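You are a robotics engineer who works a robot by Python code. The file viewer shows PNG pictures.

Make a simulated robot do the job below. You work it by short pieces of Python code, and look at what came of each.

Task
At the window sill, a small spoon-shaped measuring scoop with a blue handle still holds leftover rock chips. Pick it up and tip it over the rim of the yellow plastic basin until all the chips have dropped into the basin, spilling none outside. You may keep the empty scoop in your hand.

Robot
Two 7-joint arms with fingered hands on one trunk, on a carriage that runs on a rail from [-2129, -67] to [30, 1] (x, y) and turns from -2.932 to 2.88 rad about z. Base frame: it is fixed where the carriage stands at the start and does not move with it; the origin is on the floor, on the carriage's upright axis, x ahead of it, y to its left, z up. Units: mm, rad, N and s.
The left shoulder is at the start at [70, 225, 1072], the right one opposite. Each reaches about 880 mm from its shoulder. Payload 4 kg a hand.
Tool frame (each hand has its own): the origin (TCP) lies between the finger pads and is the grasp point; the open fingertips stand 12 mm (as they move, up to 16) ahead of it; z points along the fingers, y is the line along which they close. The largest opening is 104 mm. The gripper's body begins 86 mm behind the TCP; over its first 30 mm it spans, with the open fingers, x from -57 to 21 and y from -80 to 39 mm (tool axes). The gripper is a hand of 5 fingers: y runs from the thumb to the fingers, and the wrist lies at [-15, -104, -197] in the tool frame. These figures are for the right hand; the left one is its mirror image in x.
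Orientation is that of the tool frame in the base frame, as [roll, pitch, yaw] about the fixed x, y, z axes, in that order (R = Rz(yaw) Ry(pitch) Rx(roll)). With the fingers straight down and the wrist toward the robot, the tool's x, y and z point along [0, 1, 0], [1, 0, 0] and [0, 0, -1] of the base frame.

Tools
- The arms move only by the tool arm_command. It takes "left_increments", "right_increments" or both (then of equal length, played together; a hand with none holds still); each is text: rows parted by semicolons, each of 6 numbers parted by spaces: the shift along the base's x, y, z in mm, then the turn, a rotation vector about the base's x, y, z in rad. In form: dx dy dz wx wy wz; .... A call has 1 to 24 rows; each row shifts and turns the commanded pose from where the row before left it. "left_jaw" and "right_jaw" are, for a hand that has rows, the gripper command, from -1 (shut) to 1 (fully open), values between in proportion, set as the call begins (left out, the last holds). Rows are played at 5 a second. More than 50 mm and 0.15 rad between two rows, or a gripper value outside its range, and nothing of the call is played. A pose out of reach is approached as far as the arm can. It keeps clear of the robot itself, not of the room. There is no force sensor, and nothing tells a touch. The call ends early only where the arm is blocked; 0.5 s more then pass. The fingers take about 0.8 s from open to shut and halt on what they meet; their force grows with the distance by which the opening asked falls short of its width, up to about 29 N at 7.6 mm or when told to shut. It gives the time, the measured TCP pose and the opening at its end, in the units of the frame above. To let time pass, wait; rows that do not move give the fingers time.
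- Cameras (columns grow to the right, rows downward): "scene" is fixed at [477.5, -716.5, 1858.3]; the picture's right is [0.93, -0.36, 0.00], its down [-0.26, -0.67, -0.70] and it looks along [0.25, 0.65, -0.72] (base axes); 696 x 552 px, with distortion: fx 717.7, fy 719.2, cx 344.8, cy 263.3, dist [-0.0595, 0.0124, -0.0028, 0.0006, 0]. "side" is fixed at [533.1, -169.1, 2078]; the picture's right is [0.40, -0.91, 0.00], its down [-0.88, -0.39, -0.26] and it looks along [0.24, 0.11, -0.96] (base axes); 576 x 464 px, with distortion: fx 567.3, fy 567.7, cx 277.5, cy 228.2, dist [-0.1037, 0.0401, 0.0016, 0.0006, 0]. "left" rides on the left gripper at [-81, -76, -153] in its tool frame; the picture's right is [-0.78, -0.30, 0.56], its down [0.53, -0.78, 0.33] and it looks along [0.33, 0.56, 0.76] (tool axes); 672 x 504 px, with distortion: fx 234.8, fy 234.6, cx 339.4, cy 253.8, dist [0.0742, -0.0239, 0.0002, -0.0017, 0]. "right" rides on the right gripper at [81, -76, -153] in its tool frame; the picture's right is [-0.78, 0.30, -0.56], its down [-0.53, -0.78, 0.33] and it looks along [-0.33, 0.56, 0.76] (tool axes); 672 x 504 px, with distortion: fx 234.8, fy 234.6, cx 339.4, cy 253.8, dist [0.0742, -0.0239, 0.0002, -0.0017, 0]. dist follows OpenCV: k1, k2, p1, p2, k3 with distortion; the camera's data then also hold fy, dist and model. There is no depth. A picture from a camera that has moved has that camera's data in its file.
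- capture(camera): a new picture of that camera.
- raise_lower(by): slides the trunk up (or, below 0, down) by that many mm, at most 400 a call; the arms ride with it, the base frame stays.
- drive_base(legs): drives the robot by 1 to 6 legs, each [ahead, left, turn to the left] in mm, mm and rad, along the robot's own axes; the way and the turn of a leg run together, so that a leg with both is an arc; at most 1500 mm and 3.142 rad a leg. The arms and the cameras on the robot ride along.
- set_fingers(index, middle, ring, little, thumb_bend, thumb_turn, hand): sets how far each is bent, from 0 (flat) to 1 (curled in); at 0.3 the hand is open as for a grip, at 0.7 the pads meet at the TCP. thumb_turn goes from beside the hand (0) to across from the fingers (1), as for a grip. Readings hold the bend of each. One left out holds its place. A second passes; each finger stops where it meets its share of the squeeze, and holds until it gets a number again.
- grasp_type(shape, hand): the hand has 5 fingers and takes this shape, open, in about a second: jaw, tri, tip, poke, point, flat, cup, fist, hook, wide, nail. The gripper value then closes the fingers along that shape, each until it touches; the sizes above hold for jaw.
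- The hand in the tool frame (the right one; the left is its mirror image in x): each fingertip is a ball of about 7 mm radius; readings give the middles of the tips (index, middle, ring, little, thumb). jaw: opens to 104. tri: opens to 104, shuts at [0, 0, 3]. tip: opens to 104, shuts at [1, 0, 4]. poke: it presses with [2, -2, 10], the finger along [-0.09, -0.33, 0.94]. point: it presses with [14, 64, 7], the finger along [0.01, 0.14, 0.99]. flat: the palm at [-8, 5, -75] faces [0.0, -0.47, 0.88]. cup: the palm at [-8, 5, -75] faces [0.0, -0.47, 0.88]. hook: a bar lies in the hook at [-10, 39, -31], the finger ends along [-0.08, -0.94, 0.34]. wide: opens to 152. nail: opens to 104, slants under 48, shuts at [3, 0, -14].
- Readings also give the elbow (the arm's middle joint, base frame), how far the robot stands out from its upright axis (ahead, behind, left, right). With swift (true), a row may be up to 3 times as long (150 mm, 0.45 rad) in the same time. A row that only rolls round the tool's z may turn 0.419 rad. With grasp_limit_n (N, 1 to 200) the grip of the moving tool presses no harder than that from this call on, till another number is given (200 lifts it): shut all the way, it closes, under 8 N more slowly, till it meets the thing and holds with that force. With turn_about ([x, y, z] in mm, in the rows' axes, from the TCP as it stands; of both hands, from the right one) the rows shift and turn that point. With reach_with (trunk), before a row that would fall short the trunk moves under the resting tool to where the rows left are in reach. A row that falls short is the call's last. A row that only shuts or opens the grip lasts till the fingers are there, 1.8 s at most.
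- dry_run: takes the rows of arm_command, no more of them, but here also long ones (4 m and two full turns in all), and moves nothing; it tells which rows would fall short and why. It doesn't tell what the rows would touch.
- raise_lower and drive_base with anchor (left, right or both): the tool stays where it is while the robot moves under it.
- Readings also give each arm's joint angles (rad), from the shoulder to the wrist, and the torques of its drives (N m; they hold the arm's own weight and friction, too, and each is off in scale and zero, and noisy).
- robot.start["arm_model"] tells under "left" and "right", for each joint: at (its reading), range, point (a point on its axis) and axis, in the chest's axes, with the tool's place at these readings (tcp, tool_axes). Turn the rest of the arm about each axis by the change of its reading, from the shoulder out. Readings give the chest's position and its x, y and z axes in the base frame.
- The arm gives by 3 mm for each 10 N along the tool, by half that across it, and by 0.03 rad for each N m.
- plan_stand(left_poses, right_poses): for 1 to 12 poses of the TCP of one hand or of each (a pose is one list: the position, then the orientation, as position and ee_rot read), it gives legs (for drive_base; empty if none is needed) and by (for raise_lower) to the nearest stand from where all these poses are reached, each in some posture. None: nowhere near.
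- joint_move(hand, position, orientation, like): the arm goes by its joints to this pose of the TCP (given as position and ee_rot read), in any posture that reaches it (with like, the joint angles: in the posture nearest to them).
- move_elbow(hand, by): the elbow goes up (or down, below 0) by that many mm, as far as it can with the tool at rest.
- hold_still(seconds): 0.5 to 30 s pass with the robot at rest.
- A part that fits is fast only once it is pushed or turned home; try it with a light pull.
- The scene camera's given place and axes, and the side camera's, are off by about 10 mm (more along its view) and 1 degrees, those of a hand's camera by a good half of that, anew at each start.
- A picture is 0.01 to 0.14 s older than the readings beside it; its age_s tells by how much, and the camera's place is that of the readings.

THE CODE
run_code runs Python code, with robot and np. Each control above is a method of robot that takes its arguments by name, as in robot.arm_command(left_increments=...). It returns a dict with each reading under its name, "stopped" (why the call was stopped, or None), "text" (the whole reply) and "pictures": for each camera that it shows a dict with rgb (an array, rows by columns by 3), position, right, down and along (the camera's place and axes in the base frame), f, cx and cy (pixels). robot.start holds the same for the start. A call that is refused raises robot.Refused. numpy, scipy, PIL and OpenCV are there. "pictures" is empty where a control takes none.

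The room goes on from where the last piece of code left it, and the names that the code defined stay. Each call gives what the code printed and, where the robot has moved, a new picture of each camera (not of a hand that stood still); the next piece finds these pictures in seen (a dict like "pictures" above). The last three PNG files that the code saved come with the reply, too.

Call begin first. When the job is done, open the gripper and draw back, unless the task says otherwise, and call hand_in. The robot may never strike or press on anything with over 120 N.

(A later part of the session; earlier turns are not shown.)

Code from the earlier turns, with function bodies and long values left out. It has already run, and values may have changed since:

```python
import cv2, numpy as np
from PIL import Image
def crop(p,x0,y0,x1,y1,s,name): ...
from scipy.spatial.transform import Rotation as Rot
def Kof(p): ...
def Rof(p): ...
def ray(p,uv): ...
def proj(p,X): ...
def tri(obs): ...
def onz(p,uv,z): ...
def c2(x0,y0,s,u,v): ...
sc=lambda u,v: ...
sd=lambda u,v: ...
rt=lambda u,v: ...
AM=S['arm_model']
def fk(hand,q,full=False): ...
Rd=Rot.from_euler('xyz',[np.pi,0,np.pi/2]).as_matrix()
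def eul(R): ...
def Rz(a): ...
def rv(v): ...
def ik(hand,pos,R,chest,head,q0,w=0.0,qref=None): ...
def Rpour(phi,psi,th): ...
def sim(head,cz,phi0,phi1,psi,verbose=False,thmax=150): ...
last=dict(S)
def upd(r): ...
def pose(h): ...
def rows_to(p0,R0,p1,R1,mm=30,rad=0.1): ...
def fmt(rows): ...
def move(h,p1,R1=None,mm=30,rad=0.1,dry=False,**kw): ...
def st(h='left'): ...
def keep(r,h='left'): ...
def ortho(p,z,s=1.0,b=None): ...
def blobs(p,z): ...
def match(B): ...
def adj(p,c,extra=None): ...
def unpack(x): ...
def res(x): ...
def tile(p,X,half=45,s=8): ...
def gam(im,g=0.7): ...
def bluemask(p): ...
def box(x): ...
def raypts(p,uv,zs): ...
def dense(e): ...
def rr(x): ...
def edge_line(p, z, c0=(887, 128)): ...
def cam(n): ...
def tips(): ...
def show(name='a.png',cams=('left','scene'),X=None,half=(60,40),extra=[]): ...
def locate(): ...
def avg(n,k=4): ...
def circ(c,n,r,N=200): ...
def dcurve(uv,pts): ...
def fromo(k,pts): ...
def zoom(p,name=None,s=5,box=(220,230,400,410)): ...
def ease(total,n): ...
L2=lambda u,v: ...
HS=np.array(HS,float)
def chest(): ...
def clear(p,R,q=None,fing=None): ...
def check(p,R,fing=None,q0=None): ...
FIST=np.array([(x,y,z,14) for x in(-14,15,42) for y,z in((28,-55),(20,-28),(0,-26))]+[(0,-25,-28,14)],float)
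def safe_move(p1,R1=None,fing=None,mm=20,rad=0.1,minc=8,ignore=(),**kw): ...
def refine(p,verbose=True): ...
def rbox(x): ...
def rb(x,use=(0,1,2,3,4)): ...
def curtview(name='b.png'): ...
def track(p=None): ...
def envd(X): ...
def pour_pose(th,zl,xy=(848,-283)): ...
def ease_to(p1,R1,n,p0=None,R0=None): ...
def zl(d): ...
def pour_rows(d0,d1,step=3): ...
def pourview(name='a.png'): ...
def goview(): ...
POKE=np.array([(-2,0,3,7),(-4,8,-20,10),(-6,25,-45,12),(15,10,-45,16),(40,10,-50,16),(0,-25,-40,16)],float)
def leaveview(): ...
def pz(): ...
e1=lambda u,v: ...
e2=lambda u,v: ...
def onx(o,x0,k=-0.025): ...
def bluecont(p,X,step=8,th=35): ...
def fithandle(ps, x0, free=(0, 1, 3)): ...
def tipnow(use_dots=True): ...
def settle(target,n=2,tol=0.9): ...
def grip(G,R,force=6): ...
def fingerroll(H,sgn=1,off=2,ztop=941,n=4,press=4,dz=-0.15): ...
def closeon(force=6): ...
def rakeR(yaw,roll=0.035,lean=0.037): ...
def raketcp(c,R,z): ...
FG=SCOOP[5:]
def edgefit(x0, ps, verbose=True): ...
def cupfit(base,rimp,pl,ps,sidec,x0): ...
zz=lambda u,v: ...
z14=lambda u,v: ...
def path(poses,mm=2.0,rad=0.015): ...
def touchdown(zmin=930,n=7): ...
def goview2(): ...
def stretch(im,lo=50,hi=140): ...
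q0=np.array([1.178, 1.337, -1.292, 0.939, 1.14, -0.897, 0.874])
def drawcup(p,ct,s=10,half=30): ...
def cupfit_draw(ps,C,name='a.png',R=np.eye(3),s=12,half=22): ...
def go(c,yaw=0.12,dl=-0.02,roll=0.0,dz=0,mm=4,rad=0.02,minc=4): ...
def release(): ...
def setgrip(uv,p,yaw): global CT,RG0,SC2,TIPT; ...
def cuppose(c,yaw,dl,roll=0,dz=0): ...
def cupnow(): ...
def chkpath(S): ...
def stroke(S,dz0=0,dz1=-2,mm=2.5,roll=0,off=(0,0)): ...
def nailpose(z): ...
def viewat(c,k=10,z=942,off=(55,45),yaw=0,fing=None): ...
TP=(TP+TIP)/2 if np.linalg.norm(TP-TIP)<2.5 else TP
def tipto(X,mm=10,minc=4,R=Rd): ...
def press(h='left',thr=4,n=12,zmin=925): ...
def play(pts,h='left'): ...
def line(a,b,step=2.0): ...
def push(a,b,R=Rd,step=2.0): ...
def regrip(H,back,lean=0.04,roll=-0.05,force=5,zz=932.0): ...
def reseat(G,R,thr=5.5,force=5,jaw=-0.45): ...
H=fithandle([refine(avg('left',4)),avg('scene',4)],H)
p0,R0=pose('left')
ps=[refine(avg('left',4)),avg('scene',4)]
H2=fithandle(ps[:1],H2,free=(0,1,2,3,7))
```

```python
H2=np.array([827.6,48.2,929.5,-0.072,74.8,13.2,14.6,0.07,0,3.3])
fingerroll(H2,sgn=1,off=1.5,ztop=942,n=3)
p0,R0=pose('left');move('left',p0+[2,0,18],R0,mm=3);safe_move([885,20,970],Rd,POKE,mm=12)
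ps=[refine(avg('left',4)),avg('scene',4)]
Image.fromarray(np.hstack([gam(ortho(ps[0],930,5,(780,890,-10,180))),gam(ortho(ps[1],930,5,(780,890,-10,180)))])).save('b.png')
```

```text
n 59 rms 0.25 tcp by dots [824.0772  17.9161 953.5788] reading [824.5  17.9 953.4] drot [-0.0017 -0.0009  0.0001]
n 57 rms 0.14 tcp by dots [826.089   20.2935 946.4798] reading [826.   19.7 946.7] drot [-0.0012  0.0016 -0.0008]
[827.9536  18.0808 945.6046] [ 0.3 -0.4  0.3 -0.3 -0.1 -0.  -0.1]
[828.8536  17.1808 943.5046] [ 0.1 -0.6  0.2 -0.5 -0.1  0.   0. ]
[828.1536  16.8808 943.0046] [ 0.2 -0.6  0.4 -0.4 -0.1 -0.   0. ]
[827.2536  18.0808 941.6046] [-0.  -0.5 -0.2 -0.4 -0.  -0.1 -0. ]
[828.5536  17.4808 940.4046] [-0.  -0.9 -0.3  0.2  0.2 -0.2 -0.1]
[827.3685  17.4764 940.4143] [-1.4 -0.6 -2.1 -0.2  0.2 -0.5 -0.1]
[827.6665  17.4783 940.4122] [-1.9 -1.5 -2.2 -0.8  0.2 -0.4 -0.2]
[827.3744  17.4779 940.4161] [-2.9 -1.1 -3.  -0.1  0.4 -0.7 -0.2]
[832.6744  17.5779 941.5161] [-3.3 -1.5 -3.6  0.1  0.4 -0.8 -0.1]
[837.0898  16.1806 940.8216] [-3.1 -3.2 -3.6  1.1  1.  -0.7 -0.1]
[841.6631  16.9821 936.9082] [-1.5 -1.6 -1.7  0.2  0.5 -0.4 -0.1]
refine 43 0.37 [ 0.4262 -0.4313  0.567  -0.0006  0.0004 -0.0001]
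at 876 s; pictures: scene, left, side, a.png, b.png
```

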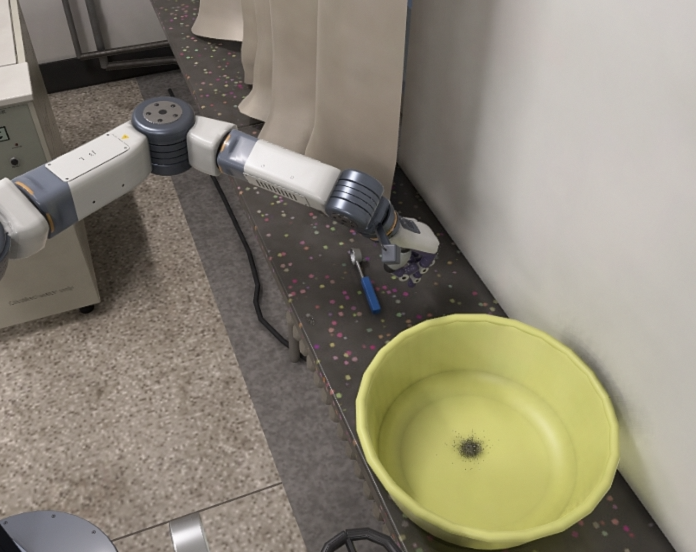

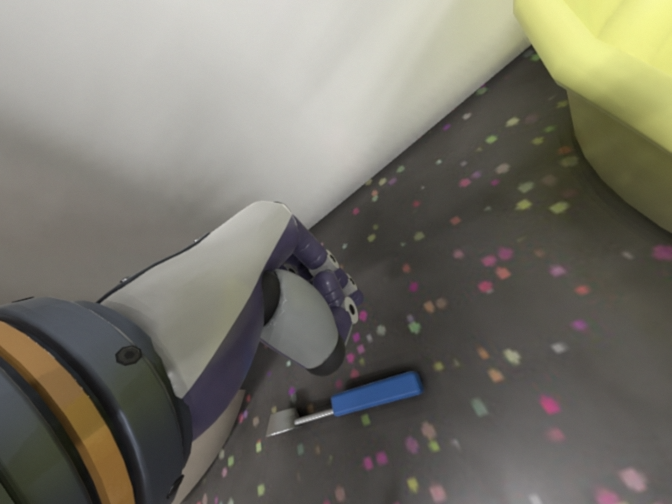

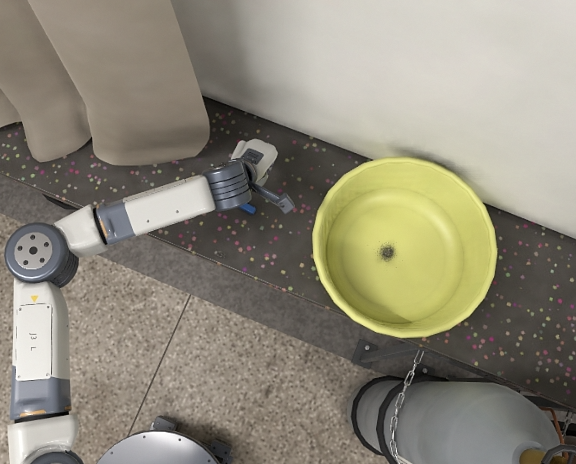

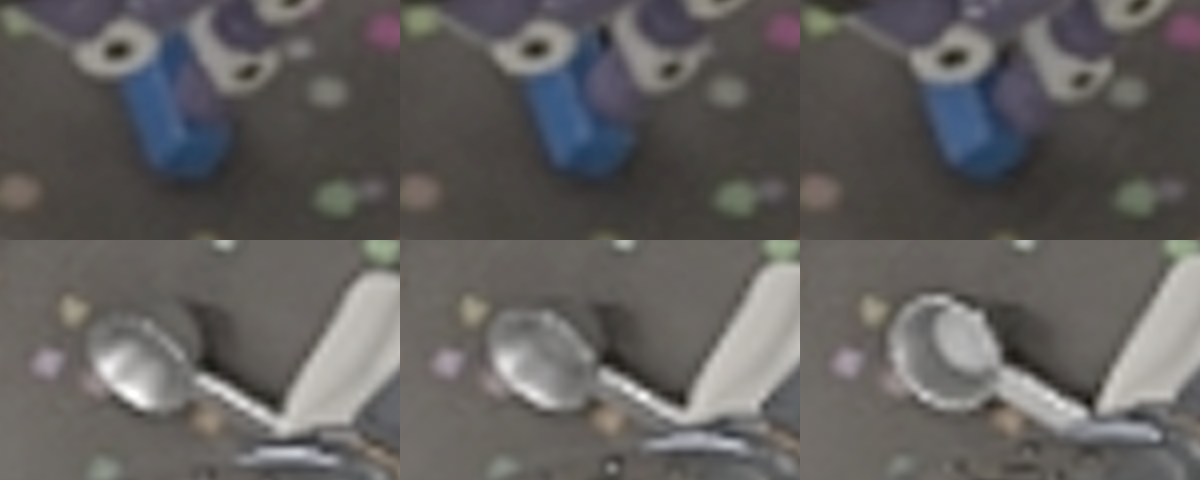

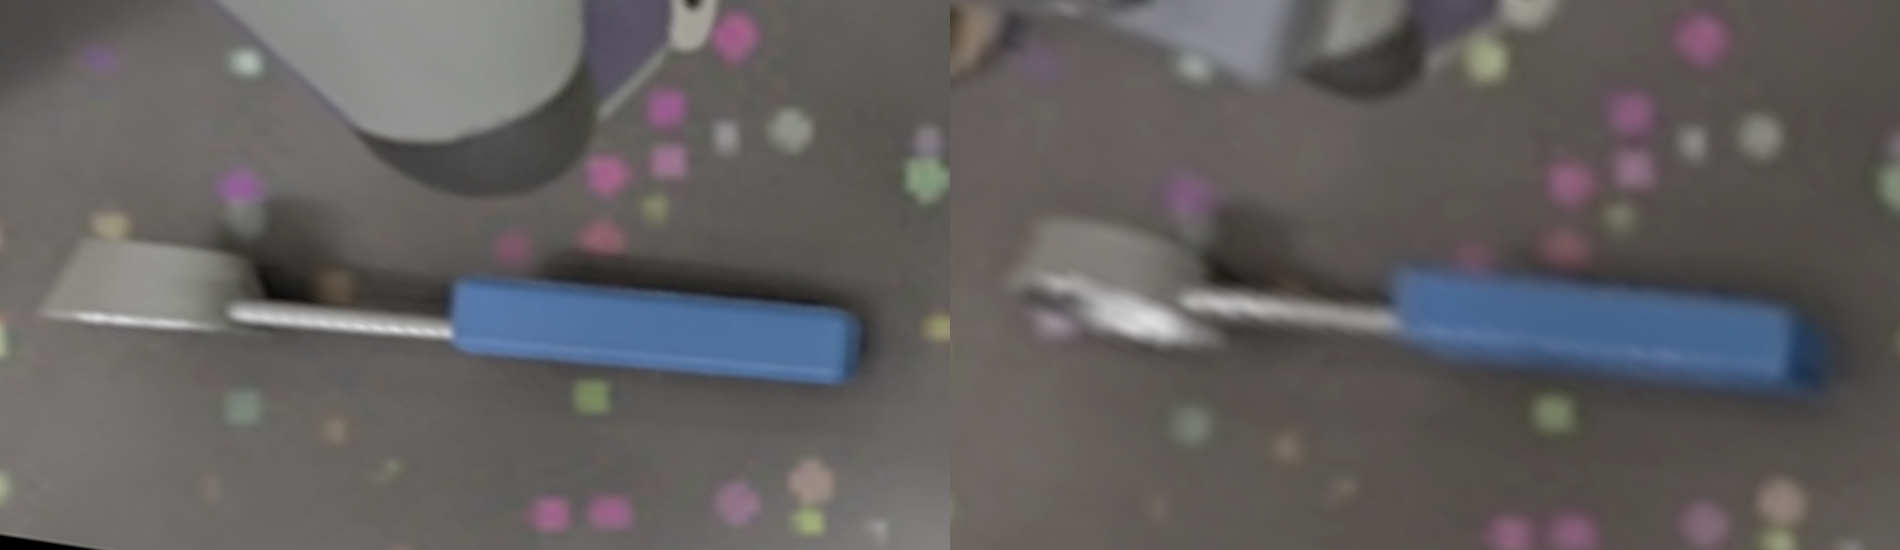

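```python
H2=fithandle(ps[:1],H2,free=(0,1,3))
fingerroll(H2,sgn=1,off=2,ztop=941,n=5,dz=-0.2)
p0,R0=pose('left');move('left',p0+[6,0,0],R0,mm=3);move('left',p0+[8,0,18],R0,mm=3);safe_move([885,20,970],Rd,POKE,mm=12)
ps=[refine(avg('left',4)),avg('scene',4)]
Image.fromarray(np.hstack([gam(ortho(ps[0],930,5,(780,890,-10,180))),gam(ortho(ps[1],930,5,(780,890,-10,180)))])).save('b.png')
```

```text
handle [823.425  48.124 929.5    -0.086  74.8    13.2    14.6     0.07    0.      3.3  ] mad 0.77
n 57 rms 0.21 tcp by dots [820.7247  19.7075 958.6106] reading [820.   20.1 957.1] drot [-0.0012 -0.0021 -0.0026]
n 53 rms 0.15 tcp by dots [820.5994  18.7212 945.0129] reading [820.7  19.  944.7] drot [-0.0008  0.0009  0.0004]
[822.5992  17.5962 943.716 ] [-0.7  0.2 -0.3  0.2 -0.1  0.2  0.1]
[822.0992  17.2962 942.916 ] [-0.1  0.2 -0.1  0.3 -0.1 -0.   0.1]
[823.4992  15.5962 940.516 ] [-1.1 -0.  -0.6  0.2  0.   0.1  0.1]
[823.8024  15.5889 940.4222] [-1.8  0.8 -1.6  0.1  0.1 -0.4 -0.1]
[823.0988  15.5891 941.0204] [-2.3  0.4 -2.6 -0.1  0.1 -0.4 -0.1]
[822.3033  15.2799 941.6285] [-4.1  0.1 -3.9 -0.6  0.1 -0.5 -0.1]
[822.4184  15.1791 941.6362] [-3.8 -1.3 -3.6 -0.4  0.3 -0.5 -0. ]
[823.4218  15.8754 941.2403] [-5.4 -2.7 -5.2 -0.2  0.5 -0.4 -0.1]
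[826.6289  15.775  942.544 ] [-5.4 -3.5 -6.   0.5  0.9 -0.8 -0.1]
[832.5938  16.2019 933.0097] [-0.5  1.3 -0.1  0.5 -0.1  0.1  0.1]
[835.8938  15.8019 930.6097] [-0.2  0.6  0.1 -0.1  0.   0.2 -0. ]
[839.5938  14.2019 930.0097] [ 0.8  0.4  0.1 -0.   0.   0.2 -0. ]
[843.8938  15.4019 929.7097] [0.9 0.5 0.1 0.1 0.1 0.1 0. ]
refine 47 0.28 [ 0.2819 -0.6707 -0.2593 -0.0008  0.0005  0.0003]
at 895 s; pictures: scene, side, a.png, b.png
```

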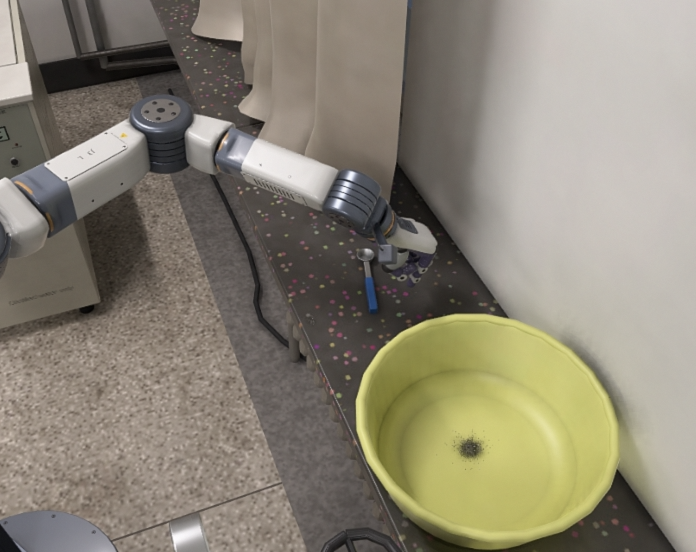

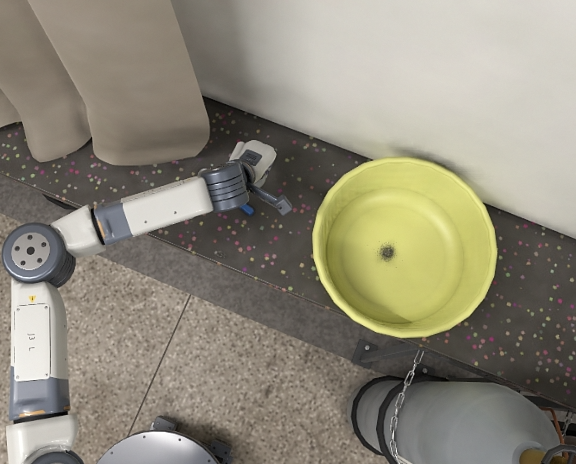

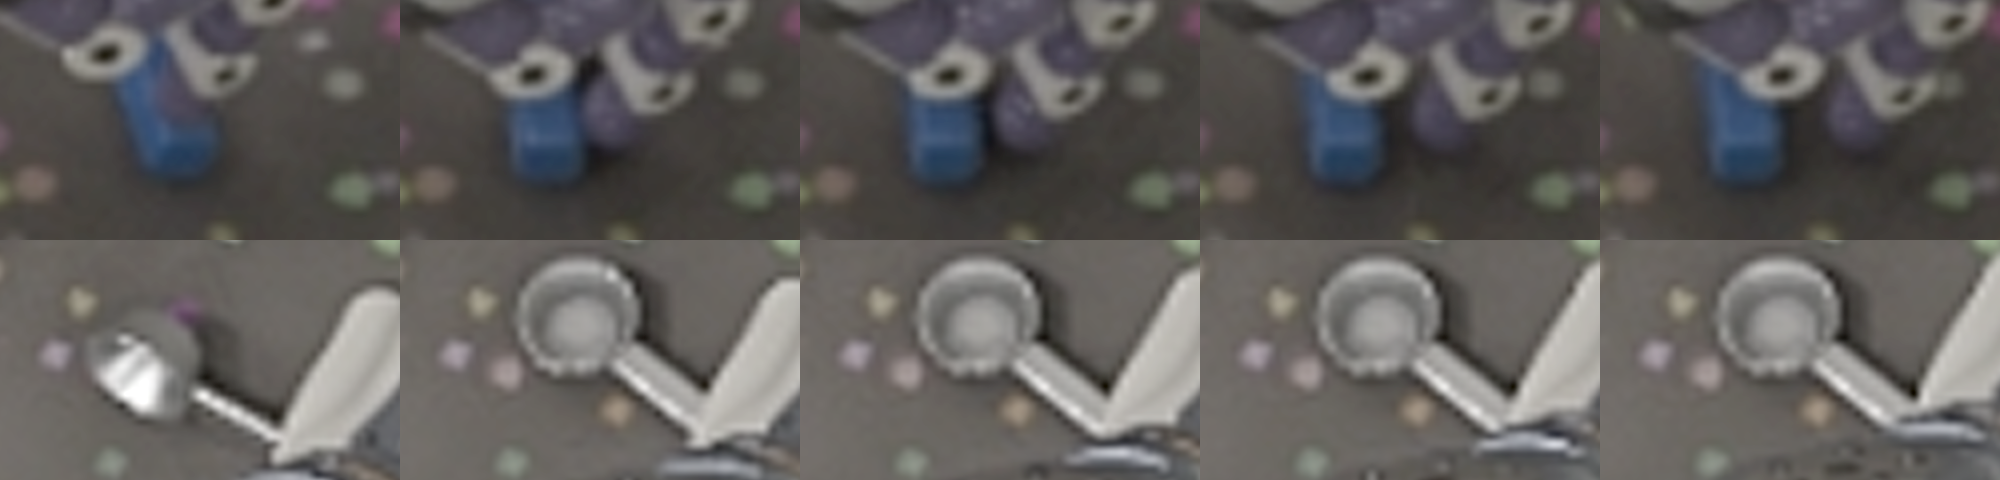

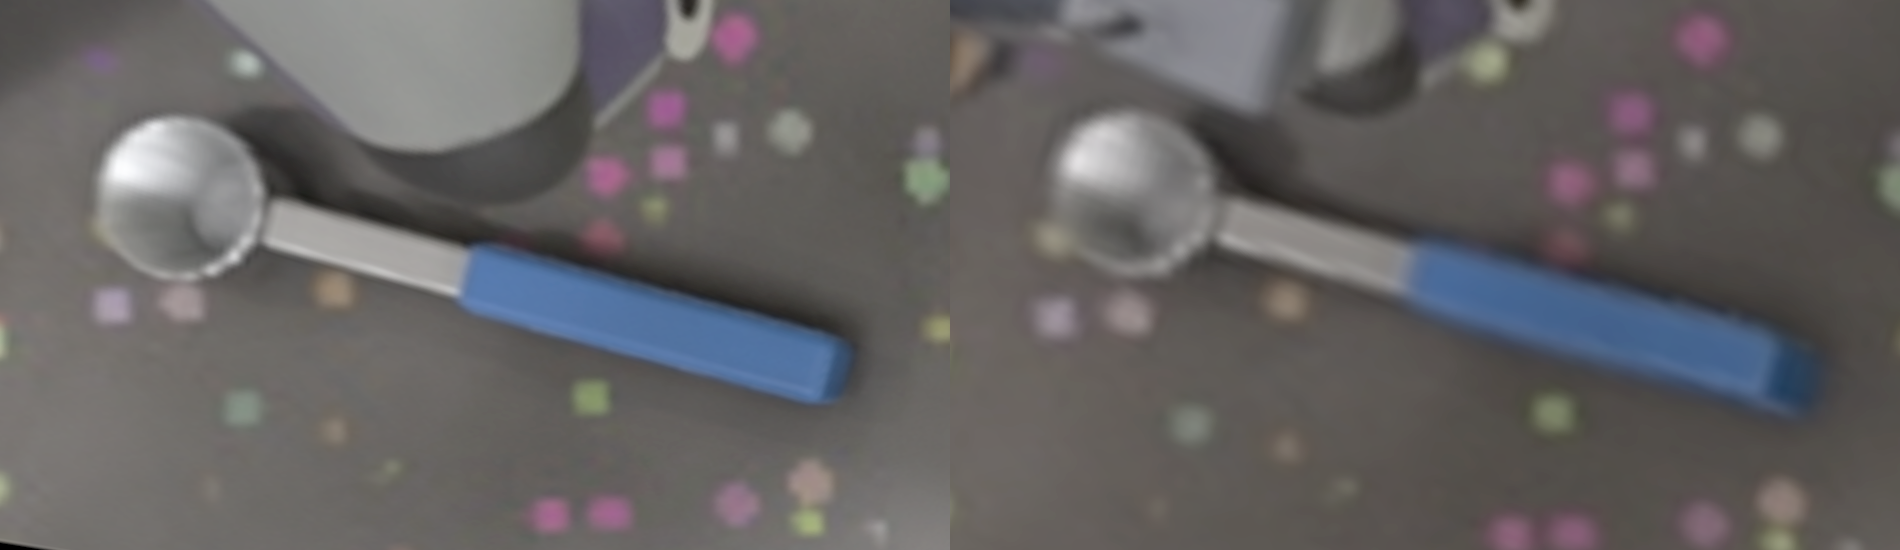

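```python
HU=fithandle(ps,[825,48,928.5,-0.26,74.8,14.6,13.2,0.04,0,3.3],free=(0,1,2,3,7))
print(st('right'));print(np.array(AM['right']['range']).round(2),AM['right']['at'])
M=np.array([-1,1,1,1]);HSR=HS*M;POKER=POKE*M;TPR=TP*M[:3]
def spheres(hand,p,R,q,ch,hd,fing):
    S_=np.vstack([HS if hand=='left' else HSR,fing]);X=S_[:,:3]@R.T+p;r=S_[:,3]
    pts=fk(hand,q,True)[2]@Rz(hd).T+ch
    X=np.vstack([X,[pts[3]+(pts[5]-pts[3])*t for t in np.linspace(0,.85,8)],[pts[1]+(pts[3]-pts[1])*t for t in (0.4,0.7)]]);r=np.r_[r,65,[46]*7,55,55]
    return X,r,pts
def envc(X,r): return {k:round(float((v-r).min())) for k,v in envd(X).items()}
CU=np.array([73.5,0,-3]);FGU=np.vstack([FG,[[-20,0,3,9],[-45,0,3,9]]])
qL=np.array([1.38,1.95,-1.69,1.74,2.23,-0.85,-1.17])
for hd in (-0.3,-0.1,0.1,0.3):
  ch=np.array([28.5,0,1207.])
  for psi in (-1.57,-2.0):
    R=Rz(psi)@Rd;p=np.array([684,37,880.])-R@CU;q,e=ik('left',p,R,ch,hd,qL);XL,rL,pts=spheres('left',p,R,q,ch,hd,FGU)
    print('hd',hd,'L',psi,round(e,1),q.round(2),pts[3].round(0),envc(XL,rL))
    for phi in (1.2,1.57):
        R2=Rz(phi)@Rd;p2=np.array([694,37,927.])-R2@TPR;q2,e2=ik('right',p2,R2,ch,hd,qL*[1,1,1,1,1,1,1]*np.sign(np.array(AM['right']['range']).sum(1)*np.array(AM['left']['range']).sum(1)+1e-9)*[1,1,-1,1,-1,1,-1])
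        XR,rR,pts2=spheres('right',p2,R2,q2,ch,hd,POKER)
        d=(np.linalg.norm(XL[:,None]-XR[None],axis=2)-rL[:,None]-rR[None]).min()
        p3=np.array([725,37,927.])-R2@TPR;e3=ik('right',p3,R2,ch,hd,q2)[1]
        print('     R',phi,round(e2,1),round(e3,1),q2.round(2),pts2[3].round(0),envc(XR,rR),'LR',round(d))
```

```text
handle [825.624  51.898 922.335  -0.265  74.8    14.6    13.2     0.079   0.      3.3  ] mad 0.31
right position [3.2, -433.2, 1477.1]
right ee_rot [3.141, 0.001, 0.62]
right grip_width 103.7
right joint angles [2.838, 0.85, -1.613, 1.511, -1.162, 2.011, -2.398]
right elbow [-271.1, -385.9, 1427.5]
chest [28.5, 1.4, 1197.5] [28.5, -0.5, -0.951] t 895.1
None
[[-1.15  2.97]
 [-0.4   2.57]
 [-2.57  2.57]
 [ 0.03  2.51]
 [-2.86  2.86]
 [-2.01  2.01]
 [-3.    3.  ]] [2.48465, 0.73164, -1.34757, 1.29469, -1.4776, 2.00992, -2.53492]
hd -0.3 L -1.57 0.0 [ 1.43  0.95 -1.77  1.62  1.97 -0.76 -0.85] [ 442.  385. 1173.] {'sill': 30, 'wall': 338, 'curt': 140, 'basin': 193, 'cyl': 408, 'reg': 539}
     R 1.2 427.8 452.6 [ 2.95  2.55  2.55  2.33  0.68 -0.61 -0.67] [ -62. -397.  921.] {'sill': 0, 'wall': 266, 'curt': 156, 'basin': 84, 'cyl': 304, 'reg': 355} LR 9
     R 1.57 450.9 475.5 [ 2.95  2.55  2.55  2.33  0.83 -0.7  -1.06] [ -62. -397.  921.] {'sill': 0, 'wall': 261, 'curt': 146, 'basin': 66, 'cyl': 308, 'reg': 355} LR 7
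hd -0.3 L -2.0 0.0 [ 1.39  0.89 -1.69  1.4   2.17 -1.11 -1.42] [ 451.  369. 1163.] {'sill': 33, 'wall': 289, 'curt': 89, 'basin': 210, 'cyl': 434, 'reg': 563}
     R 1.2 427.8 452.6 [ 2.95  2.55  2.55  2.33  0.68 -0.61 -0.67] [ -62. -397.  921.] {'sill': 0, 'wall': 266, 'curt': 156, 'basin': 84, 'cyl': 304, 'reg': 355} LR 4
     R 1.57 450.9 475.5 [ 2.95  2.55  2.55  2.33  0.83 -0.7  -1.06] [ -62. -397.  921.] {'sill': 0, 'wall': 261, 'curt': 146, 'basin': 66, 'cyl': 308, 'reg': 355} LR -2
hd -0.1 L -1.57 0.0 [ 1.44  0.63 -1.76  1.42  2.03 -0.82 -0.93] [ 421.  371. 1165.] {'sill': 30, 'wall': 338, 'curt': 140, 'basin': 193, 'cyl': 408, 'reg': 539}
     R 1.2 379.2 403.6 [ 2.95  2.55  2.55  2.31  0.36 -0.6  -0.35] [  18. -408.  921.] {'sill': 0, 'wall': 266, 'curt': 156, 'basin': 84, 'cyl': 289, 'reg': 335} LR 9
     R 1.57 404.2 428.4 [ 2.95  2.55  2.55  2.31  0.56 -0.66 -0.78] [  18. -408.  921.] {'sill': 0, 'wall': 261, 'curt': 146, 'basin': 66, 'cyl': 289, 'reg': 335} LR 7
hd -0.1 L -2.0 0.0 [ 1.4   0.55 -1.69  1.17  2.18 -1.19 -1.48] [ 430.  348. 1154.] {'sill': 33, 'wall': 289, 'curt': 89, 'basin': 210, 'cyl': 434, 'reg': 563}
     R 1.2 379.2 403.6 [ 2.95  2.55  2.55  2.31  0.36 -0.6  -0.35] [  18. -408.  921.] {'sill': 0, 'wall': 266, 'curt': 156, 'basin': 84, 'cyl': 289, 'reg': 335} LR 4
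     R 1.57 404.2 428.4 [ 2.95  2.55  2.55  2.31  0.56 -0.66 -0.78] [  18. -408.  921.] {'sill': 0, 'wall': 261, 'curt': 146, 'basin': 66, 'cyl': 289, 'reg': 335} LR -2
hd 0.1 L -1.57 0.0 [ 1.42  0.3  -1.74  1.17  2.09 -0.91 -1.05] [ 392.  346. 1155.] {'sill': 30, 'wall': 338, 'curt': 140, 'basin': 193, 'cyl': 408, 'reg': 539}
     R 1.2 339.3 363.4 [ 2.95  2.55  2.55  2.31  0.04 -0.68 -0.02] [ 100. -401.  921.] {'sill': 0, 'wall': 266, 'curt': 156, 'basin': 84, 'cyl': 281, 'reg': 295} LR 9
     R 1.57 366.4 390.2 [ 2.95  2.55  2.55  2.31  0.26 -0.7  -0.46] [ 100. -401.  921.] {'sill': 0, 'wall': 261, 'curt': 146, 'basin': 66, 'cyl': 281, 'reg': 295} LR 7
hd 0.1 L -2.0 0.0 [ 1.39  0.19 -1.68  0.85  2.2  -1.31 -1.59] [ 401.  309. 1146.] {'sill': 33, 'wall': 289, 'curt': 89, 'basin': 210, 'cyl': 434, 'reg': 563}
     R 1.2 339.3 363.4 [ 2.95  2.55  2.55  2.31  0.04 -0.68 -0.02] [ 100. -401.  921.] {'sill': 0, 'wall': 266, 'curt': 156, 'basin': 84, 'cyl': 281, 'reg': 295} LR 4
     R 1.57 366.4 390.2 [ 2.95  2.55  2.55  2.31  0.26 -0.7  -0.46] [ 100. -401.  921.] {'sill': 0, 'wall': 261, 'curt': 146, 'basin': 66, 'cyl': 281, 'reg': 295} LR -2
hd 0.3 L -1.57 0.0 [ 1.4  -0.04 -1.72  0.85  2.14 -1.04 -1.2 ] [ 357.  302. 1145.] {'sill': 30, 'wall': 338, 'curt': 140, 'basin': 193, 'cyl': 408, 'reg': 539}
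     R 1.2 305.7 326.4 [ 2.95  1.64  2.55  2.27 -0.81 -0.25  1.68] [ 271. -515. 1169.] {'sill': 0, 'wall': 266, 'curt': 156, 'basin': 84, 'cyl': 104, 'reg': 55} LR 9
     R 1.57 325.5 345.5 [ 2.95  1.37  2.55  2.24 -2.14 -0.24  2.95] [ 287. -507. 1260.] {'sill': 0, 'wall': 261, 'curt': 146, 'basin': 66, 'cyl': 81, 'reg': -4} LR 7
hd 0.3 L -2.0 2.0 [ 1.36 -0.35 -1.71  0.12  2.24 -1.55 -1.89] [ 360.  195. 1139.] {'sill': 33, 'wall': 289, 'curt': 89, 'basin': 210, 'cyl': 434, 'reg': 563}
     R 1.2 305.7 326.4 [ 2.95  1.64  2.55  2.27 -0.81 -0.25  1.68] [ 271. -515. 1169.] {'sill': 0, 'wall': 266, 'curt': 156, 'basin': 84, 'cyl': 104, 'reg': 55} LR 4
     R 1.57 325.5 345.5 [ 2.95  1.37  2.55  2.24 -2.14 -0.24  2.95] [ 287. -507. 1260.] {'sill': 0, 'wall': 261, 'curt': 146, 'basin': 66, 'cyl': 81, 'reg': -4} LR -2
at 895 s; pictures: none, as the robot has not moved
```

```python
qR0=np.array([1.43,0.95,-1.77,1.62,1.97,-0.76,-0.85])
for hd in (-0.45,-0.3,-0.1,0.1):
  ch=np.array([28.5,0,1207.])
  qg,eg=ik('left',[830,65,932],Rz(-0.26)@Rd,ch,hd,q0);print('hd',hd,'grip pose err',round(eg,1),qg.round(2))
  for psi in (-1.57,-2.0):
    R=Rz(psi)@Rd;p=np.array([684,37,880.])-R@CU;q,e=ik('left',p,R,ch,hd,qL);XL,rL,pts=spheres('left',p,R,q,ch,hd,FGU)
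    for phi,tilt in ((1.2,0),(1.57,0),(1.4,0.25)):
        R2=rv([0,tilt,0])@Rz(phi)@Rd;p2=np.array([694,37,927.])-R2@TPR;q2,e2=ik('right',p2,R2,ch,hd,qR0)
        XR,rR,pts2=spheres('right',p2,R2,q2,ch,hd,POKER)
        D_=(np.linalg.norm(XL[:,None]-XR[None],axis=2)-rL[:,None]-rR[None]);i,j=np.unravel_index(D_.argmin(),D_.shape)
        p3=np.array([725,37,927.])-R2@TPR;q3,e3=ik('right',p3,R2,ch,hd,q2)
        print('  psi',psi,'R',phi,tilt,round(e2,1),round(e3,1),q3.round(2),pts2[3].round(0),envc(XR,rR),'LR',round(D_.min()),XL[i].round(0),XR[j].round(0))
```

```text
hd -0.45 grip pose err 0.0 [ 1.29  0.94 -1.36  1.28  1.05 -0.96  0.65]
  psi -1.57 R 1.2 0 50.0 73.3 [ 1.41 -0.38 -1.57  0.56  1.92 -0.88 -0.87] [ 331. -235. 1157.] {'sill': 0, 'wall': 266, 'curt': 156, 'basin': 84, 'cyl': 196, 'reg': 168} LR 9 [652.  12. 949.] [681.   3. 975.]
  psi -1.57 R 1.57 0 77.7 101.0 [ 1.42 -0.38 -1.57  0.52  2.06 -1.03 -1.27] [ 331. -235. 1160.] {'sill': 0, 'wall': 261, 'curt': 146, 'basin': 66, 'cyl': 195, 'reg': 167} LR 7 [651.  72. 995.] [ 688.   61. 1002.]
  psi -1.57 R 1.4 0.25 100.4 123.7 [ 1.42 -0.38 -1.57  0.49  2.09 -1.1  -1.02] [ 331. -235. 1160.] {'sill': 0, 'wall': 229, 'curt': 142, 'basin': 50, 'cyl': 195, 'reg': 167} LR 23 [652.  12. 949.] [702.  11. 970.]
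  psi -2.0 R 1.2 0 50.0 73.3 [ 1.41 -0.38 -1.57  0.56  1.92 -0.88 -0.87] [ 331. -235. 1157.] {'sill': 0, 'wall': 266, 'curt': 156, 'basin': 84, 'cyl': 196, 'reg': 168} LR 4 [669.  82. 995.] [ 697.   61. 1002.]
  psi -2.0 R 1.57 0 77.7 101.0 [ 1.42 -0.38 -1.57  0.52  2.06 -1.03 -1.27] [ 331. -235. 1160.] {'sill': 0, 'wall': 261, 'curt': 146, 'basin': 66, 'cyl': 195, 'reg': 167} LR -2 [669.  82. 995.] [ 688.   61. 1002.]
  psi -2.0 R 1.4 0.25 100.4 123.7 [ 1.42 -0.38 -1.57  0.49  2.09 -1.1  -1.02] [ 331. -235. 1160.] {'sill': 0, 'wall': 229, 'curt': 142, 'basin': 50, 'cyl': 195, 'reg': 167} LR 15 [669.  82. 995.] [ 711.   61. 1000.]
hd -0.3 grip pose err 0.0 [ 1.34  0.67 -1.39  1.1   1.06 -0.96  0.57]
  psi -1.57 R 1.2 0 10.1 33.9 [ 1.43 -0.38 -1.57  0.32  2.   -0.98 -0.97] [ 363. -187. 1163.] {'sill': 0, 'wall': 266, 'curt': 156, 'basin': 84, 'cyl': 218, 'reg': 198} LR 9 [652.  12. 949.] [681.   3. 975.]
  psi -1.57 R 1.57 0 39.4 63.1 [ 1.44 -0.38 -1.57  0.29  2.12 -1.14 -1.35] [ 363. -187. 1165.] {'sill': 0, 'wall': 261, 'curt': 146, 'basin': 66, 'cyl': 218, 'reg': 197} LR 7 [651.  72. 995.] [ 688.   61. 1002.]
  psi -1.57 R 1.4 0.25 63.2 87.0 [ 1.44 -0.38 -1.57  0.26  2.13 -1.21 -1.09] [ 363. -187. 1165.] {'sill': 0, 'wall': 229, 'curt': 142, 'basin': 50, 'cyl': 218, 'reg': 197} LR 23 [652.  12. 949.] [702.  11. 970.]
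  psi -2.0 R 1.2 0 10.1 33.9 [ 1.43 -0.38 -1.57  0.32  2.   -0.98 -0.97] [ 363. -187. 1163.] {'sill': 0, 'wall': 266, 'curt': 156, 'basin': 84, 'cyl': 218, 'reg': 198} LR 4 [669.  82. 995.] [ 697.   61. 1002.]
  psi -2.0 R 1.57 0 39.4 63.1 [ 1.44 -0.38 -1.57  0.29  2.12 -1.14 -1.35] [ 363. -187. 1165.] {'sill': 0, 'wall': 261, 'curt': 146, 'basin': 66, 'cyl': 218, 'reg': 197} LR -2 [669.  82. 995.] [ 688.   61. 1002.]
  psi -2.0 R 1.4 0.25 63.2 87.0 [ 1.44 -0.38 -1.57  0.26  2.13 -1.21 -1.09] [ 363. -187. 1165.] {'sill': 0, 'wall': 229, 'curt': 142, 'basin': 50, 'cyl': 218, 'reg': 197} LR 15 [669.  82. 995.] [ 711.   61. 1000.]
hd -0.1 grip pose err 0.0 [ 1.38  0.29 -1.4   0.77  1.13 -0.91  0.39]
  psi -1.57 R 1.2 0 0.0 0.0 [ 1.46 -0.14 -1.65  0.44  2.08 -0.99 -0.9 ] [ 414. -252. 1178.] {'sill': 0, 'wall': 266, 'curt': 156, 'basin': 84, 'cyl': 136, 'reg': 126} LR 9 [652.  12. 949.] [681.   3. 975.]
  psi -1.57 R 1.57 0 0.0 23.6 [ 1.45 -0.28 -1.56  0.12  2.15 -1.25 -1.4 ] [ 407. -162. 1166.] {'sill': 0, 'wall': 261, 'curt': 146, 'basin': 66, 'cyl': 222, 'reg': 213} LR 7 [651.  72. 995.] [ 688.   61. 1002.]
  psi -1.57 R 1.4 0.25 24.2 48.2 [ 1.44 -0.27 -1.58  0.12  2.18 -1.31 -1.14] [ 404. -152. 1165.] {'sill': 0, 'wall': 229, 'curt': 142, 'basin': 50, 'cyl': 232, 'reg': 223} LR 23 [652.  12. 949.] [702.  11. 970.]
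  psi -2.0 R 1.2 0 0.0 0.0 [ 1.46 -0.14 -1.65  0.44  2.08 -0.99 -0.9 ] [ 414. -252. 1178.] {'sill': 0, 'wall': 266, 'curt': 156, 'basin': 84, 'cyl': 136, 'reg': 126} LR 4 [669.  82. 995.] [ 697.   61. 1002.]
  psi -2.0 R 1.57 0 0.0 23.6 [ 1.45 -0.28 -1.56  0.12  2.15 -1.25 -1.4 ] [ 407. -162. 1166.] {'sill': 0, 'wall': 261, 'curt': 146, 'basin': 66, 'cyl': 222, 'reg': 213} LR -2 [669.  82. 995.] [ 688.   61. 1002.]
  psi -2.0 R 1.4 0.25 24.2 48.2 [ 1.44 -0.27 -1.58  0.12  2.18 -1.31 -1.14] [ 404. -152. 1165.] {'sill': 0, 'wall': 229, 'curt': 142, 'basin': 50, 'cyl': 232, 'reg': 223} LR 15 [669.  82. 995.] [ 711.   61. 1000.]
hd 0.1 grip pose err 10.4 [ 1.45 -0.23 -1.59  0.12  1.55 -0.79 -0.01]
  psi -1.57 R 1.2 0 0.0 0.0 [ 1.51  0.3  -1.73  0.94  1.99 -0.83 -0.63] [ 453. -292. 1194.] {'sill': 0, 'wall': 266, 'curt': 156, 'basin': 84, 'cyl': 84, 'reg': 82} LR 9 [652.  12. 949.] [681.   3. 975.]
  psi -1.57 R 1.57 0 0.0 0.0 [ 1.46  0.15 -1.61  0.58  2.15 -1.16 -1.2 ] [ 457. -259. 1172.] {'sill': 0, 'wall': 261, 'curt': 146, 'basin': 66, 'cyl': 113, 'reg': 122} LR 7 [651.  72. 995.] [ 688.   61. 1002.]
  psi -1.57 R 1.4 0.25 0.0 10.9 [ 1.44 -0.06 -1.6   0.12  2.22 -1.38 -1.14] [ 459. -212. 1165.] {'sill': 0, 'wall': 229, 'curt': 142, 'basin': 50, 'cyl': 156, 'reg': 167} LR 23 [652.  12. 949.] [702.  11. 970.]
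  psi -2.0 R 1.2 0 0.0 0.0 [ 1.51  0.3  -1.73  0.94  1.99 -0.83 -0.63] [ 453. -292. 1194.] {'sill': 0, 'wall': 266, 'curt': 156, 'basin': 84, 'cyl': 84, 'reg': 82} LR 4 [669.  82. 995.] [ 697.   61. 1002.]
  psi -2.0 R 1.57 0 0.0 0.0 [ 1.46  0.15 -1.61  0.58  2.15 -1.16 -1.2 ] [ 457. -259. 1172.] {'sill': 0, 'wall': 261, 'curt': 146, 'basin': 66, 'cyl': 113, 'reg': 122} LR -2 [669.  82. 995.] [ 688.   61. 1002.]
  psi -2.0 R 1.4 0.25 0.0 10.9 [ 1.44 -0.06 -1.6   0.12  2.22 -1.38 -1.14] [ 459. -212. 1165.] {'sill': 0, 'wall': 229, 'curt': 142, 'basin': 50, 'cyl': 156, 'reg': 167} LR 15 [669.  82. 995.] [ 711.   61. 1000.]
at 895 s; pictures: none, as the robot has not moved
```

```python
sc=cam('scene')
print('desk floor corner',onz(sc,(100,305),0),'top cands',[onz(sc,(33,100),z) for z in (750,850,950)])
ch,hd=chest();print(ch,hd)
POINTR=np.array([[14,64,0,7],[12,58,-25,10],[10,48,-50,12],[-15,20,-45,16],[-40,15,-50,16],[5,-15,-35,18]],float)
qs=np.array(last['right_joint angles'])
for pc,yr in (([330,-250,1120],0.9),([300,-300,1150],0.9)):
    Pt=Rz(hd)@np.array([pc[0],pc[1],0.])+[ch[0],ch[1],pc[2]];Rt=Rz(hd+yr)@Rd
    qt,e=ik('right',Pt,Rt,ch,hd,np.array([1.5,0.9,-1.6,2.0,1.7,-0.8,-0.6]));print(Pt.round(0),qt.round(2),e)
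    for s in np.linspace(0,1,9):
        q=qs+(qt-qs)*s;t,Rq=fk('right',q);p=Rz(hd)@t+ch;R=Rz(hd)@Rq
        X,r,pts=spheres('right',p,R,q,ch,hd,FIST*M);c=envc(X,r);print('  ',p.round(0),pts[3].round(0),{k:c[k] for k in('cyl','reg')},'ymin',(X[:,1]-r).min().round(0),'xmin',(X[:,0]-r).min().round(0))
    for h2 in (-0.6,-0.3,-0.1,0.0):
        t,Rq=fk('right',qt);X,r,pts=spheres('right',Rz(h2)@t+ch,Rz(h2)@Rq,qt,ch,h2,POINTR);c=envc(X,r);print(' turn',h2,pts[3].round(0),c)
Image.fromarray(cam('right')['rgb']).save('a.png')
```

```text
desk floor corner [ 275.8 1072.3    0. ] top cands [array([ 269. , 1180.2,  750. ]), array([ 288. , 1008.9,  850. ]), array([307. , 837.6, 950. ])]
[  28.5    1.4 1197.5] -0.951
[  17. -412. 1120.] [ 1.8   1.6  -1.28  2.44  1.98 -1.26  0.  ] 0.0014410230072193463
   [   4. -432. 1477.] [-269. -386. 1426.] {'cyl': 421, 'reg': 348} ymin -493.0 xmin -334.0
   [  86. -365. 1463.] [-276. -413. 1393.] {'cyl': 363, 'reg': 292} ymin -478.0 xmin -341.0
   [ 115. -299. 1509.] [-286. -432. 1359.] {'cyl': 363, 'reg': 292} ymin -497.0 xmin -351.0
   [ 111. -303. 1584.] [-298. -444. 1324.] {'cyl': 374, 'reg': 314} ymin -509.0 xmin -363.0
   [ 108. -389. 1619.] [-313. -447. 1290.] {'cyl': 364, 'reg': 306} ymin -557.0 xmin -378.0
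   [ 118. -501. 1561.] [-330. -442. 1260.] {'cyl': 328, 'reg': 265} ymin -552.0 xmin -395.0
   [ 124. -561. 1414.] [-349. -430. 1235.] {'cyl': 298, 'reg': 213} ymin -565.0 xmin -414.0
   [  94. -526. 1241.] [-368. -412. 1217.] {'cyl': 325, 'reg': 227} ymin -557.0 xmin -433.0
   [  17. -412. 1120.] [-387. -390. 1205.] {'cyl': 390, 'reg': 305} ymin -480.0 xmin -452.0
 turn -0.6 [-227. -509. 1205.] {'sill': 507, 'wall': 818, 'curt': 807, 'basin': 462, 'cyl': 246, 'reg': 169}
 turn -0.3 [ -65. -562. 1205.] {'sill': 418, 'wall': 712, 'curt': 686, 'basin': 362, 'cyl': 172, 'reg': 108}
 turn -0.1 [  49. -569. 1205.] {'sill': 373, 'wall': 644, 'curt': 606, 'basin': 314, 'cyl': 160, 'reg': 65}
 turn 0.0 [ 106. -564. 1205.] {'sill': 356, 'wall': 615, 'curt': 568, 'basin': 290, 'cyl': 145, 'reg': 59}
[ -41. -417. 1150.] [ 1.83  1.76 -1.17  2.37  2.15 -1.41 -0.16] 0.001498826172537271
   [   4. -432. 1477.] [-269. -386. 1426.] {'cyl': 421, 'reg': 348} ymin -493.0 xmin -334.0
   [  80. -362. 1473.] [-281. -413. 1389.] {'cyl': 372, 'reg': 303} ymin -478.0 xmin -346.0
   [  95. -299. 1535.] [-296. -431. 1350.] {'cyl': 386, 'reg': 315} ymin -496.0 xmin -361.0
   [  70. -316. 1623.] [-313. -438. 1311.] {'cyl': 416, 'reg': 355} ymin -510.0 xmin -378.0
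   [  47. -420. 1658.] [-333. -436. 1275.] {'cyl': 420, 'reg': 362} ymin -571.0 xmin -398.0
   [  44. -541. 1590.] [-354. -424. 1243.] {'cyl': 395, 'reg': 333} ymin -567.0 xmin -419.0
   [  47. -597. 1435.] [-375. -404. 1218.] {'cyl': 369, 'reg': 290} ymin -595.0 xmin -440.0
   [  25. -546. 1262.] [-396. -377. 1201.] {'cyl': 389, 'reg': 291} ymin -576.0 xmin -461.0
   [ -41. -417. 1150.] [-416. -345. 1194.] {'cyl': 446, 'reg': 354} ymin -485.0 xmin -481.0
 turn -0.6 [-269. -476. 1194.] {'sill': 567, 'wall': 872, 'curt': 864, 'basin': 522, 'cyl': 291, 'reg': 200}
 turn -0.3 [-115. -543. 1194.] {'sill': 470, 'wall': 757, 'curt': 744, 'basin': 412, 'cyl': 188, 'reg': 108}
 turn -0.1 [  -4. -561. 1194.] {'sill': 419, 'wall': 681, 'curt': 663, 'basin': 354, 'cyl': 159, 'reg': 72}
 turn 0.0 [  52. -561. 1194.] {'sill': 397, 'wall': 647, 'curt': 623, 'basin': 329, 'cyl': 143, 'reg': 49}
at 895 s; pictures: a.png
```

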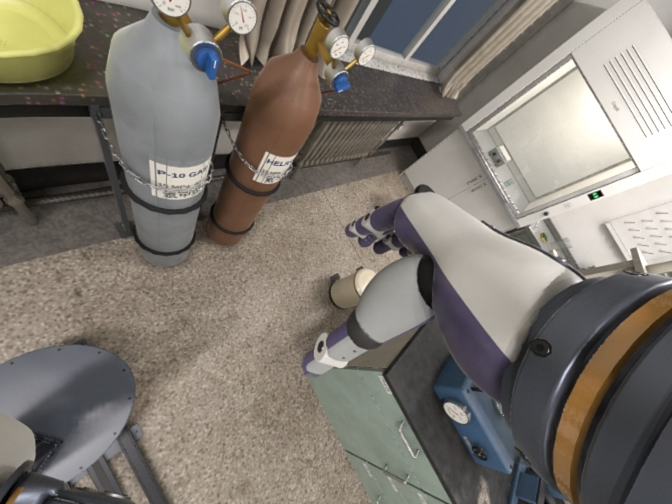

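```python
pc=[390,-220,1030];yr=0.9
Pt=Rz(hd)@np.array([pc[0],pc[1],0.])+[ch[0],ch[1],pc[2]];Rt=Rz(hd+yr)@Rd
qt,e=ik('right',Pt,Rt,ch,hd,np.array([1.3,0.9,-1.5,2.0,1.7,-0.8,-0.3]));print(Pt.round(0),qt.round(2),e)
for s in np.linspace(0,1,7):
    q=qs+(qt-qs)*s;t,Rq=fk('right',q);p=Rz(hd)@t+ch;R=Rz(hd)@Rq
    X,r,pts=spheres('right',p,R,q,ch,hd,FIST*M);c=envc(X,r);print('  ',p.round(0),pts[3].round(0),{k:c[k] for k in('cyl','reg')},'ymin',(X[:,1]-r).min().round(0),'xmin',(X[:,0]-r).min().round(0))
ch2=ch-[0,0,100]
for h2 in (-0.8,-0.6,-0.45,-0.3,-0.1):
    t,Rq=fk('right',qt);X,r,pts=spheres('right',Rz(h2)@t+ch2,Rz(h2)@Rq,qt,ch2,h2,POINTR);c=envc(X,r);print(' turn',h2,pts[3].round(0),c)
pa=Rz(h2)@t+ch2;Ra=Rz(h2)@Rq;print(pa)
TPP=np.array([14,64,0.]);RW=rv([0,0.12,0])@Rz(1.2)@Rd
q=qt
for tgt in ([pa[0]+30,pa[1]+30,1000],np.array([725,37,1000])-RW@TPP,np.array([725,37,927])-RW@TPP):
    tgt=np.array(tgt,float);w=Rot.from_matrix(RW@Ra.T).as_rotvec()
    for s in np.linspace(0,1,6)[1:]:
        p=pa+(tgt-pa)*s;R=rv(w*s)@Ra;q,e=ik('right',p,R,ch2,-0.1,q);X,r,pts=spheres('right',p,R,q,ch2,-0.1,POINTR);print(p.round(0),round(e),q.round(2),pts[3].round(0),envc(X,r))
    pa,Ra=tgt,RW
for psi in (-1.57,-1.8,-2.0):
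    R=Rz(psi)@Rd;p=np.array([684,37,880.])-R@CU;ql,e=ik('left',p,R,ch2,-0.1,qL);XL,rL,pts=spheres('left',p,R,ql,ch2,-0.1,FGU)
    p2=np.array([690,37,927])-RW@TPP;q2,e2=ik('right',p2,RW,ch2,-0.1,q);XR,rR,_=spheres('right',p2,RW,q2,ch2,-0.1,POINTR)
    D_=(np.linalg.norm(XL[:,None]-XR[None],axis=2)-rL[:,None]-rR[None]);i,j=np.unravel_index(D_.argmin(),D_.shape)
    print(psi,round(e),ql.round(2),envc(XL,rL),'LR',round(D_.min()),XL[i].round(0),XR[j].round(0))
print('grip',ik('left',[830,65,932],Rz(-0.26)@Rd,ch2,-0.1,q0))
```

```text
[  76. -444. 1030.] [ 1.48  1.43 -1.36  2.38  1.61 -1.02  0.06] 0.001119247537371163
   [   4. -432. 1477.] [-269. -386. 1426.] {'cyl': 421, 'reg': 348} ymin -493.0 xmin -334.0
   [ 115. -362. 1447.] [-266. -428. 1383.] {'cyl': 331, 'reg': 258} ymin -493.0 xmin -331.0
   [ 159. -323. 1500.] [-270. -456. 1335.] {'cyl': 303, 'reg': 237} ymin -524.0 xmin -335.0
   [ 183. -408. 1536.] [-282. -468. 1287.] {'cyl': 270, 'reg': 204} ymin -586.0 xmin -347.0
   [ 204. -541. 1432.] [-300. -467. 1246.] {'cyl': 222, 'reg': 140} ymin -569.0 xmin -365.0
   [ 180. -568. 1211.] [-323. -455. 1214.] {'cyl': 243, 'reg': 154} ymin -588.0 xmin -388.0
   [  76. -444. 1030.] [-347. -434. 1196.] {'cyl': 326, 'reg': 284} ymin -512.0 xmin -412.0
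 turn -0.8 [-278. -486. 1096.] {'sill': 478, 'wall': 832, 'curt': 873, 'basin': 496, 'cyl': 250, 'reg': 285}
 turn -0.6 [-175. -537. 1096.] {'sill': 400, 'wall': 752, 'curt': 787, 'basin': 411, 'cyl': 180, 'reg': 207}
 turn -0.45 [ -92. -561. 1096.] {'sill': 348, 'wall': 698, 'curt': 721, 'basin': 353, 'cyl': 142, 'reg': 158}
 turn -0.3 [  -7. -573. 1096.] {'sill': 302, 'wall': 645, 'curt': 653, 'basin': 291, 'cyl': 130, 'reg': 124}
 turn -0.1 [ 108. -569. 1096.] {'sill': 246, 'wall': 580, 'curt': 566, 'basin': 227, 'cyl': 123, 'reg': 113}
[ 394.589  -256.4362  929.9998]
[ 401. -250.  944.] 0 [ 1.5   1.38 -1.33  2.32  1.72 -1.07 -0.03] [ 127. -566. 1097.] {'sill': 242, 'wall': 571, 'curt': 559, 'basin': 217, 'cyl': 110, 'reg': 97}
[ 407. -244.  958.] 0 [ 1.53  1.32 -1.31  2.26  1.81 -1.13 -0.11] [ 146. -563. 1098.] {'sill': 238, 'wall': 563, 'curt': 550, 'basin': 207, 'cyl': 98, 'reg': 82}
[ 413. -238.  972.] 0 [ 1.55  1.26 -1.29  2.19  1.89 -1.19 -0.19] [ 166. -558. 1100.] {'sill': 236, 'wall': 555, 'curt': 540, 'basin': 198, 'cyl': 88, 'reg': 70}
[ 419. -232.  986.] 0 [ 1.57  1.2  -1.28  2.12  1.97 -1.25 -0.25] [ 186. -552. 1103.] {'sill': 234, 'wall': 547, 'curt': 527, 'basin': 192, 'cyl': 79, 'reg': 61}
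[ 425. -226. 1000.] 0 [ 1.59  1.14 -1.26  2.05  2.03 -1.32 -0.32] [ 206. -544. 1106.] {'sill': 234, 'wall': 540, 'curt': 513, 'basin': 188, 'cyl': 72, 'reg': 52}
[ 483. -187. 1000.] 0 [ 1.6   0.93 -1.3   1.87  1.97 -1.3  -0.3 ] [ 268. -510. 1110.] {'sill': 186, 'wall': 480, 'curt': 444, 'basin': 144, 'cyl': 63, 'reg': 56}
[ 541. -147. 1000.] 0 [ 1.61  0.73 -1.33  1.65  1.93 -1.3  -0.32] [ 320. -466. 1114.] {'sill': 144, 'wall': 420, 'curt': 376, 'basin': 108, 'cyl': 54, 'reg': 63}
[ 599. -107. 1001.] 0 [ 1.63  0.52 -1.35  1.39  1.91 -1.31 -0.39] [ 363. -412. 1119.] {'sill': 106, 'wall': 361, 'curt': 308, 'basin': 84, 'cyl': 50, 'reg': 63}
[ 657.  -67. 1001.] 0 [ 1.64  0.29 -1.36  1.04  1.91 -1.34 -0.52] [ 396. -342. 1126.] {'sill': 76, 'wall': 301, 'curt': 240, 'basin': 74, 'cyl': 71, 'reg': 88}
[ 715.  -28. 1001.] 0 [ 1.69 -0.06 -1.35  0.4   1.92 -1.42 -0.79] [ 413. -222. 1142.] {'sill': 72, 'wall': 241, 'curt': 172, 'basin': 70, 'cyl': 163, 'reg': 169}
[715. -28. 987.] 0 [ 1.66 -0.04 -1.35  0.44  1.92 -1.4  -0.78] [ 414. -229. 1133.] {'sill': 58, 'wall': 241, 'curt': 176, 'basin': 59, 'cyl': 157, 'reg': 168}
[715. -28. 972.] 0 [ 1.64 -0.03 -1.36  0.47  1.91 -1.37 -0.78] [ 415. -234. 1124.] {'sill': 43, 'wall': 241, 'curt': 179, 'basin': 49, 'cyl': 152, 'reg': 168}
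[715. -28. 957.] 0 [ 1.61 -0.02 -1.36  0.5   1.91 -1.35 -0.78] [ 416. -238. 1116.] {'sill': 29, 'wall': 241, 'curt': 183, 'basin': 40, 'cyl': 148, 'reg': 170}
[715. -28. 943.] 0 [ 1.59 -0.01 -1.37  0.52  1.9  -1.33 -0.78] [ 416. -241. 1108.] {'sill': 14, 'wall': 241, 'curt': 186, 'basin': 33, 'cyl': 145, 'reg': 172}
[715. -28. 928.] 0 [ 1.57 -0.   -1.37  0.53  1.9  -1.31 -0.78] [ 416. -243. 1100.] {'sill': 0, 'wall': 241, 'curt': 190, 'basin': 25, 'cyl': 143, 'reg': 175}
-1.57 0 [ 1.62  0.66 -1.72  1.5   2.08 -0.97 -0.81] {'sill': 30, 'wall': 338, 'curt': 140, 'basin': 193, 'cyl': 408, 'reg': 539} LR 17 [652.  32. 967.] [694.  21. 977.]
-1.8 0 [ 1.59  0.64 -1.68  1.38  2.18 -1.15 -1.11] {'sill': 34, 'wall': 312, 'curt': 113, 'basin': 202, 'cyl': 425, 'reg': 554} LR 19 [651.  40. 967.] [693.  31. 952.]
-2.0 0 [ 1.58  0.59 -1.65  1.26  2.23 -1.31 -1.35] {'sill': 33, 'wall': 289, 'curt': 89, 'basin': 210, 'cyl': 434, 'reg': 563} LR 20 [652.  46. 967.] [693.  31. 952.]
grip (array([ 1.5401,  0.2998, -1.3549,  0.8025,  1.1838, -1.0892,  0.3701]), np.float64(0.002767770113694736))
at 895 s; pictures: none, as the robot has not moved
```

```python
safe_move([820,20,1000],Rd,POKE,mm=20);safe_move([700,60,1010],Rz(-0.26)@Rd,POKE,mm=25)
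upd(robot.grasp_type(shape='point',hand='right'))
r=upd(robot.joint_move(hand='right',position=[float(x) for x in Pt],orientation=[float(x) for x in Rot.from_matrix(Rt).as_euler('xyz')],like=[float(x) for x in qt]))
st('right');print(last['right_fingertips'])
```

```text
right position [75.4, -443.5, 1029.7]
right ee_rot [3.136, -0.002, 1.514]
right grip_width 0.2
right joint angles [1.553, 1.442, -1.435, 2.388, 1.618, -1.004, 0.065]
right elbow [-348.0, -432.7, 1197.5]
chest [27.1, 1.5, 1196.4] [28.5, -0.5, -0.951] t 904.2
[[14.6, 58.7, 2.9], [-10.7, -6.2, -57.8], [-25.3, -10.2, -62.6], [-37.2, -10.0, -67.0], [16.6, 29.8, -26.4]]
at 904 s; pictures: scene, right, left, side
```

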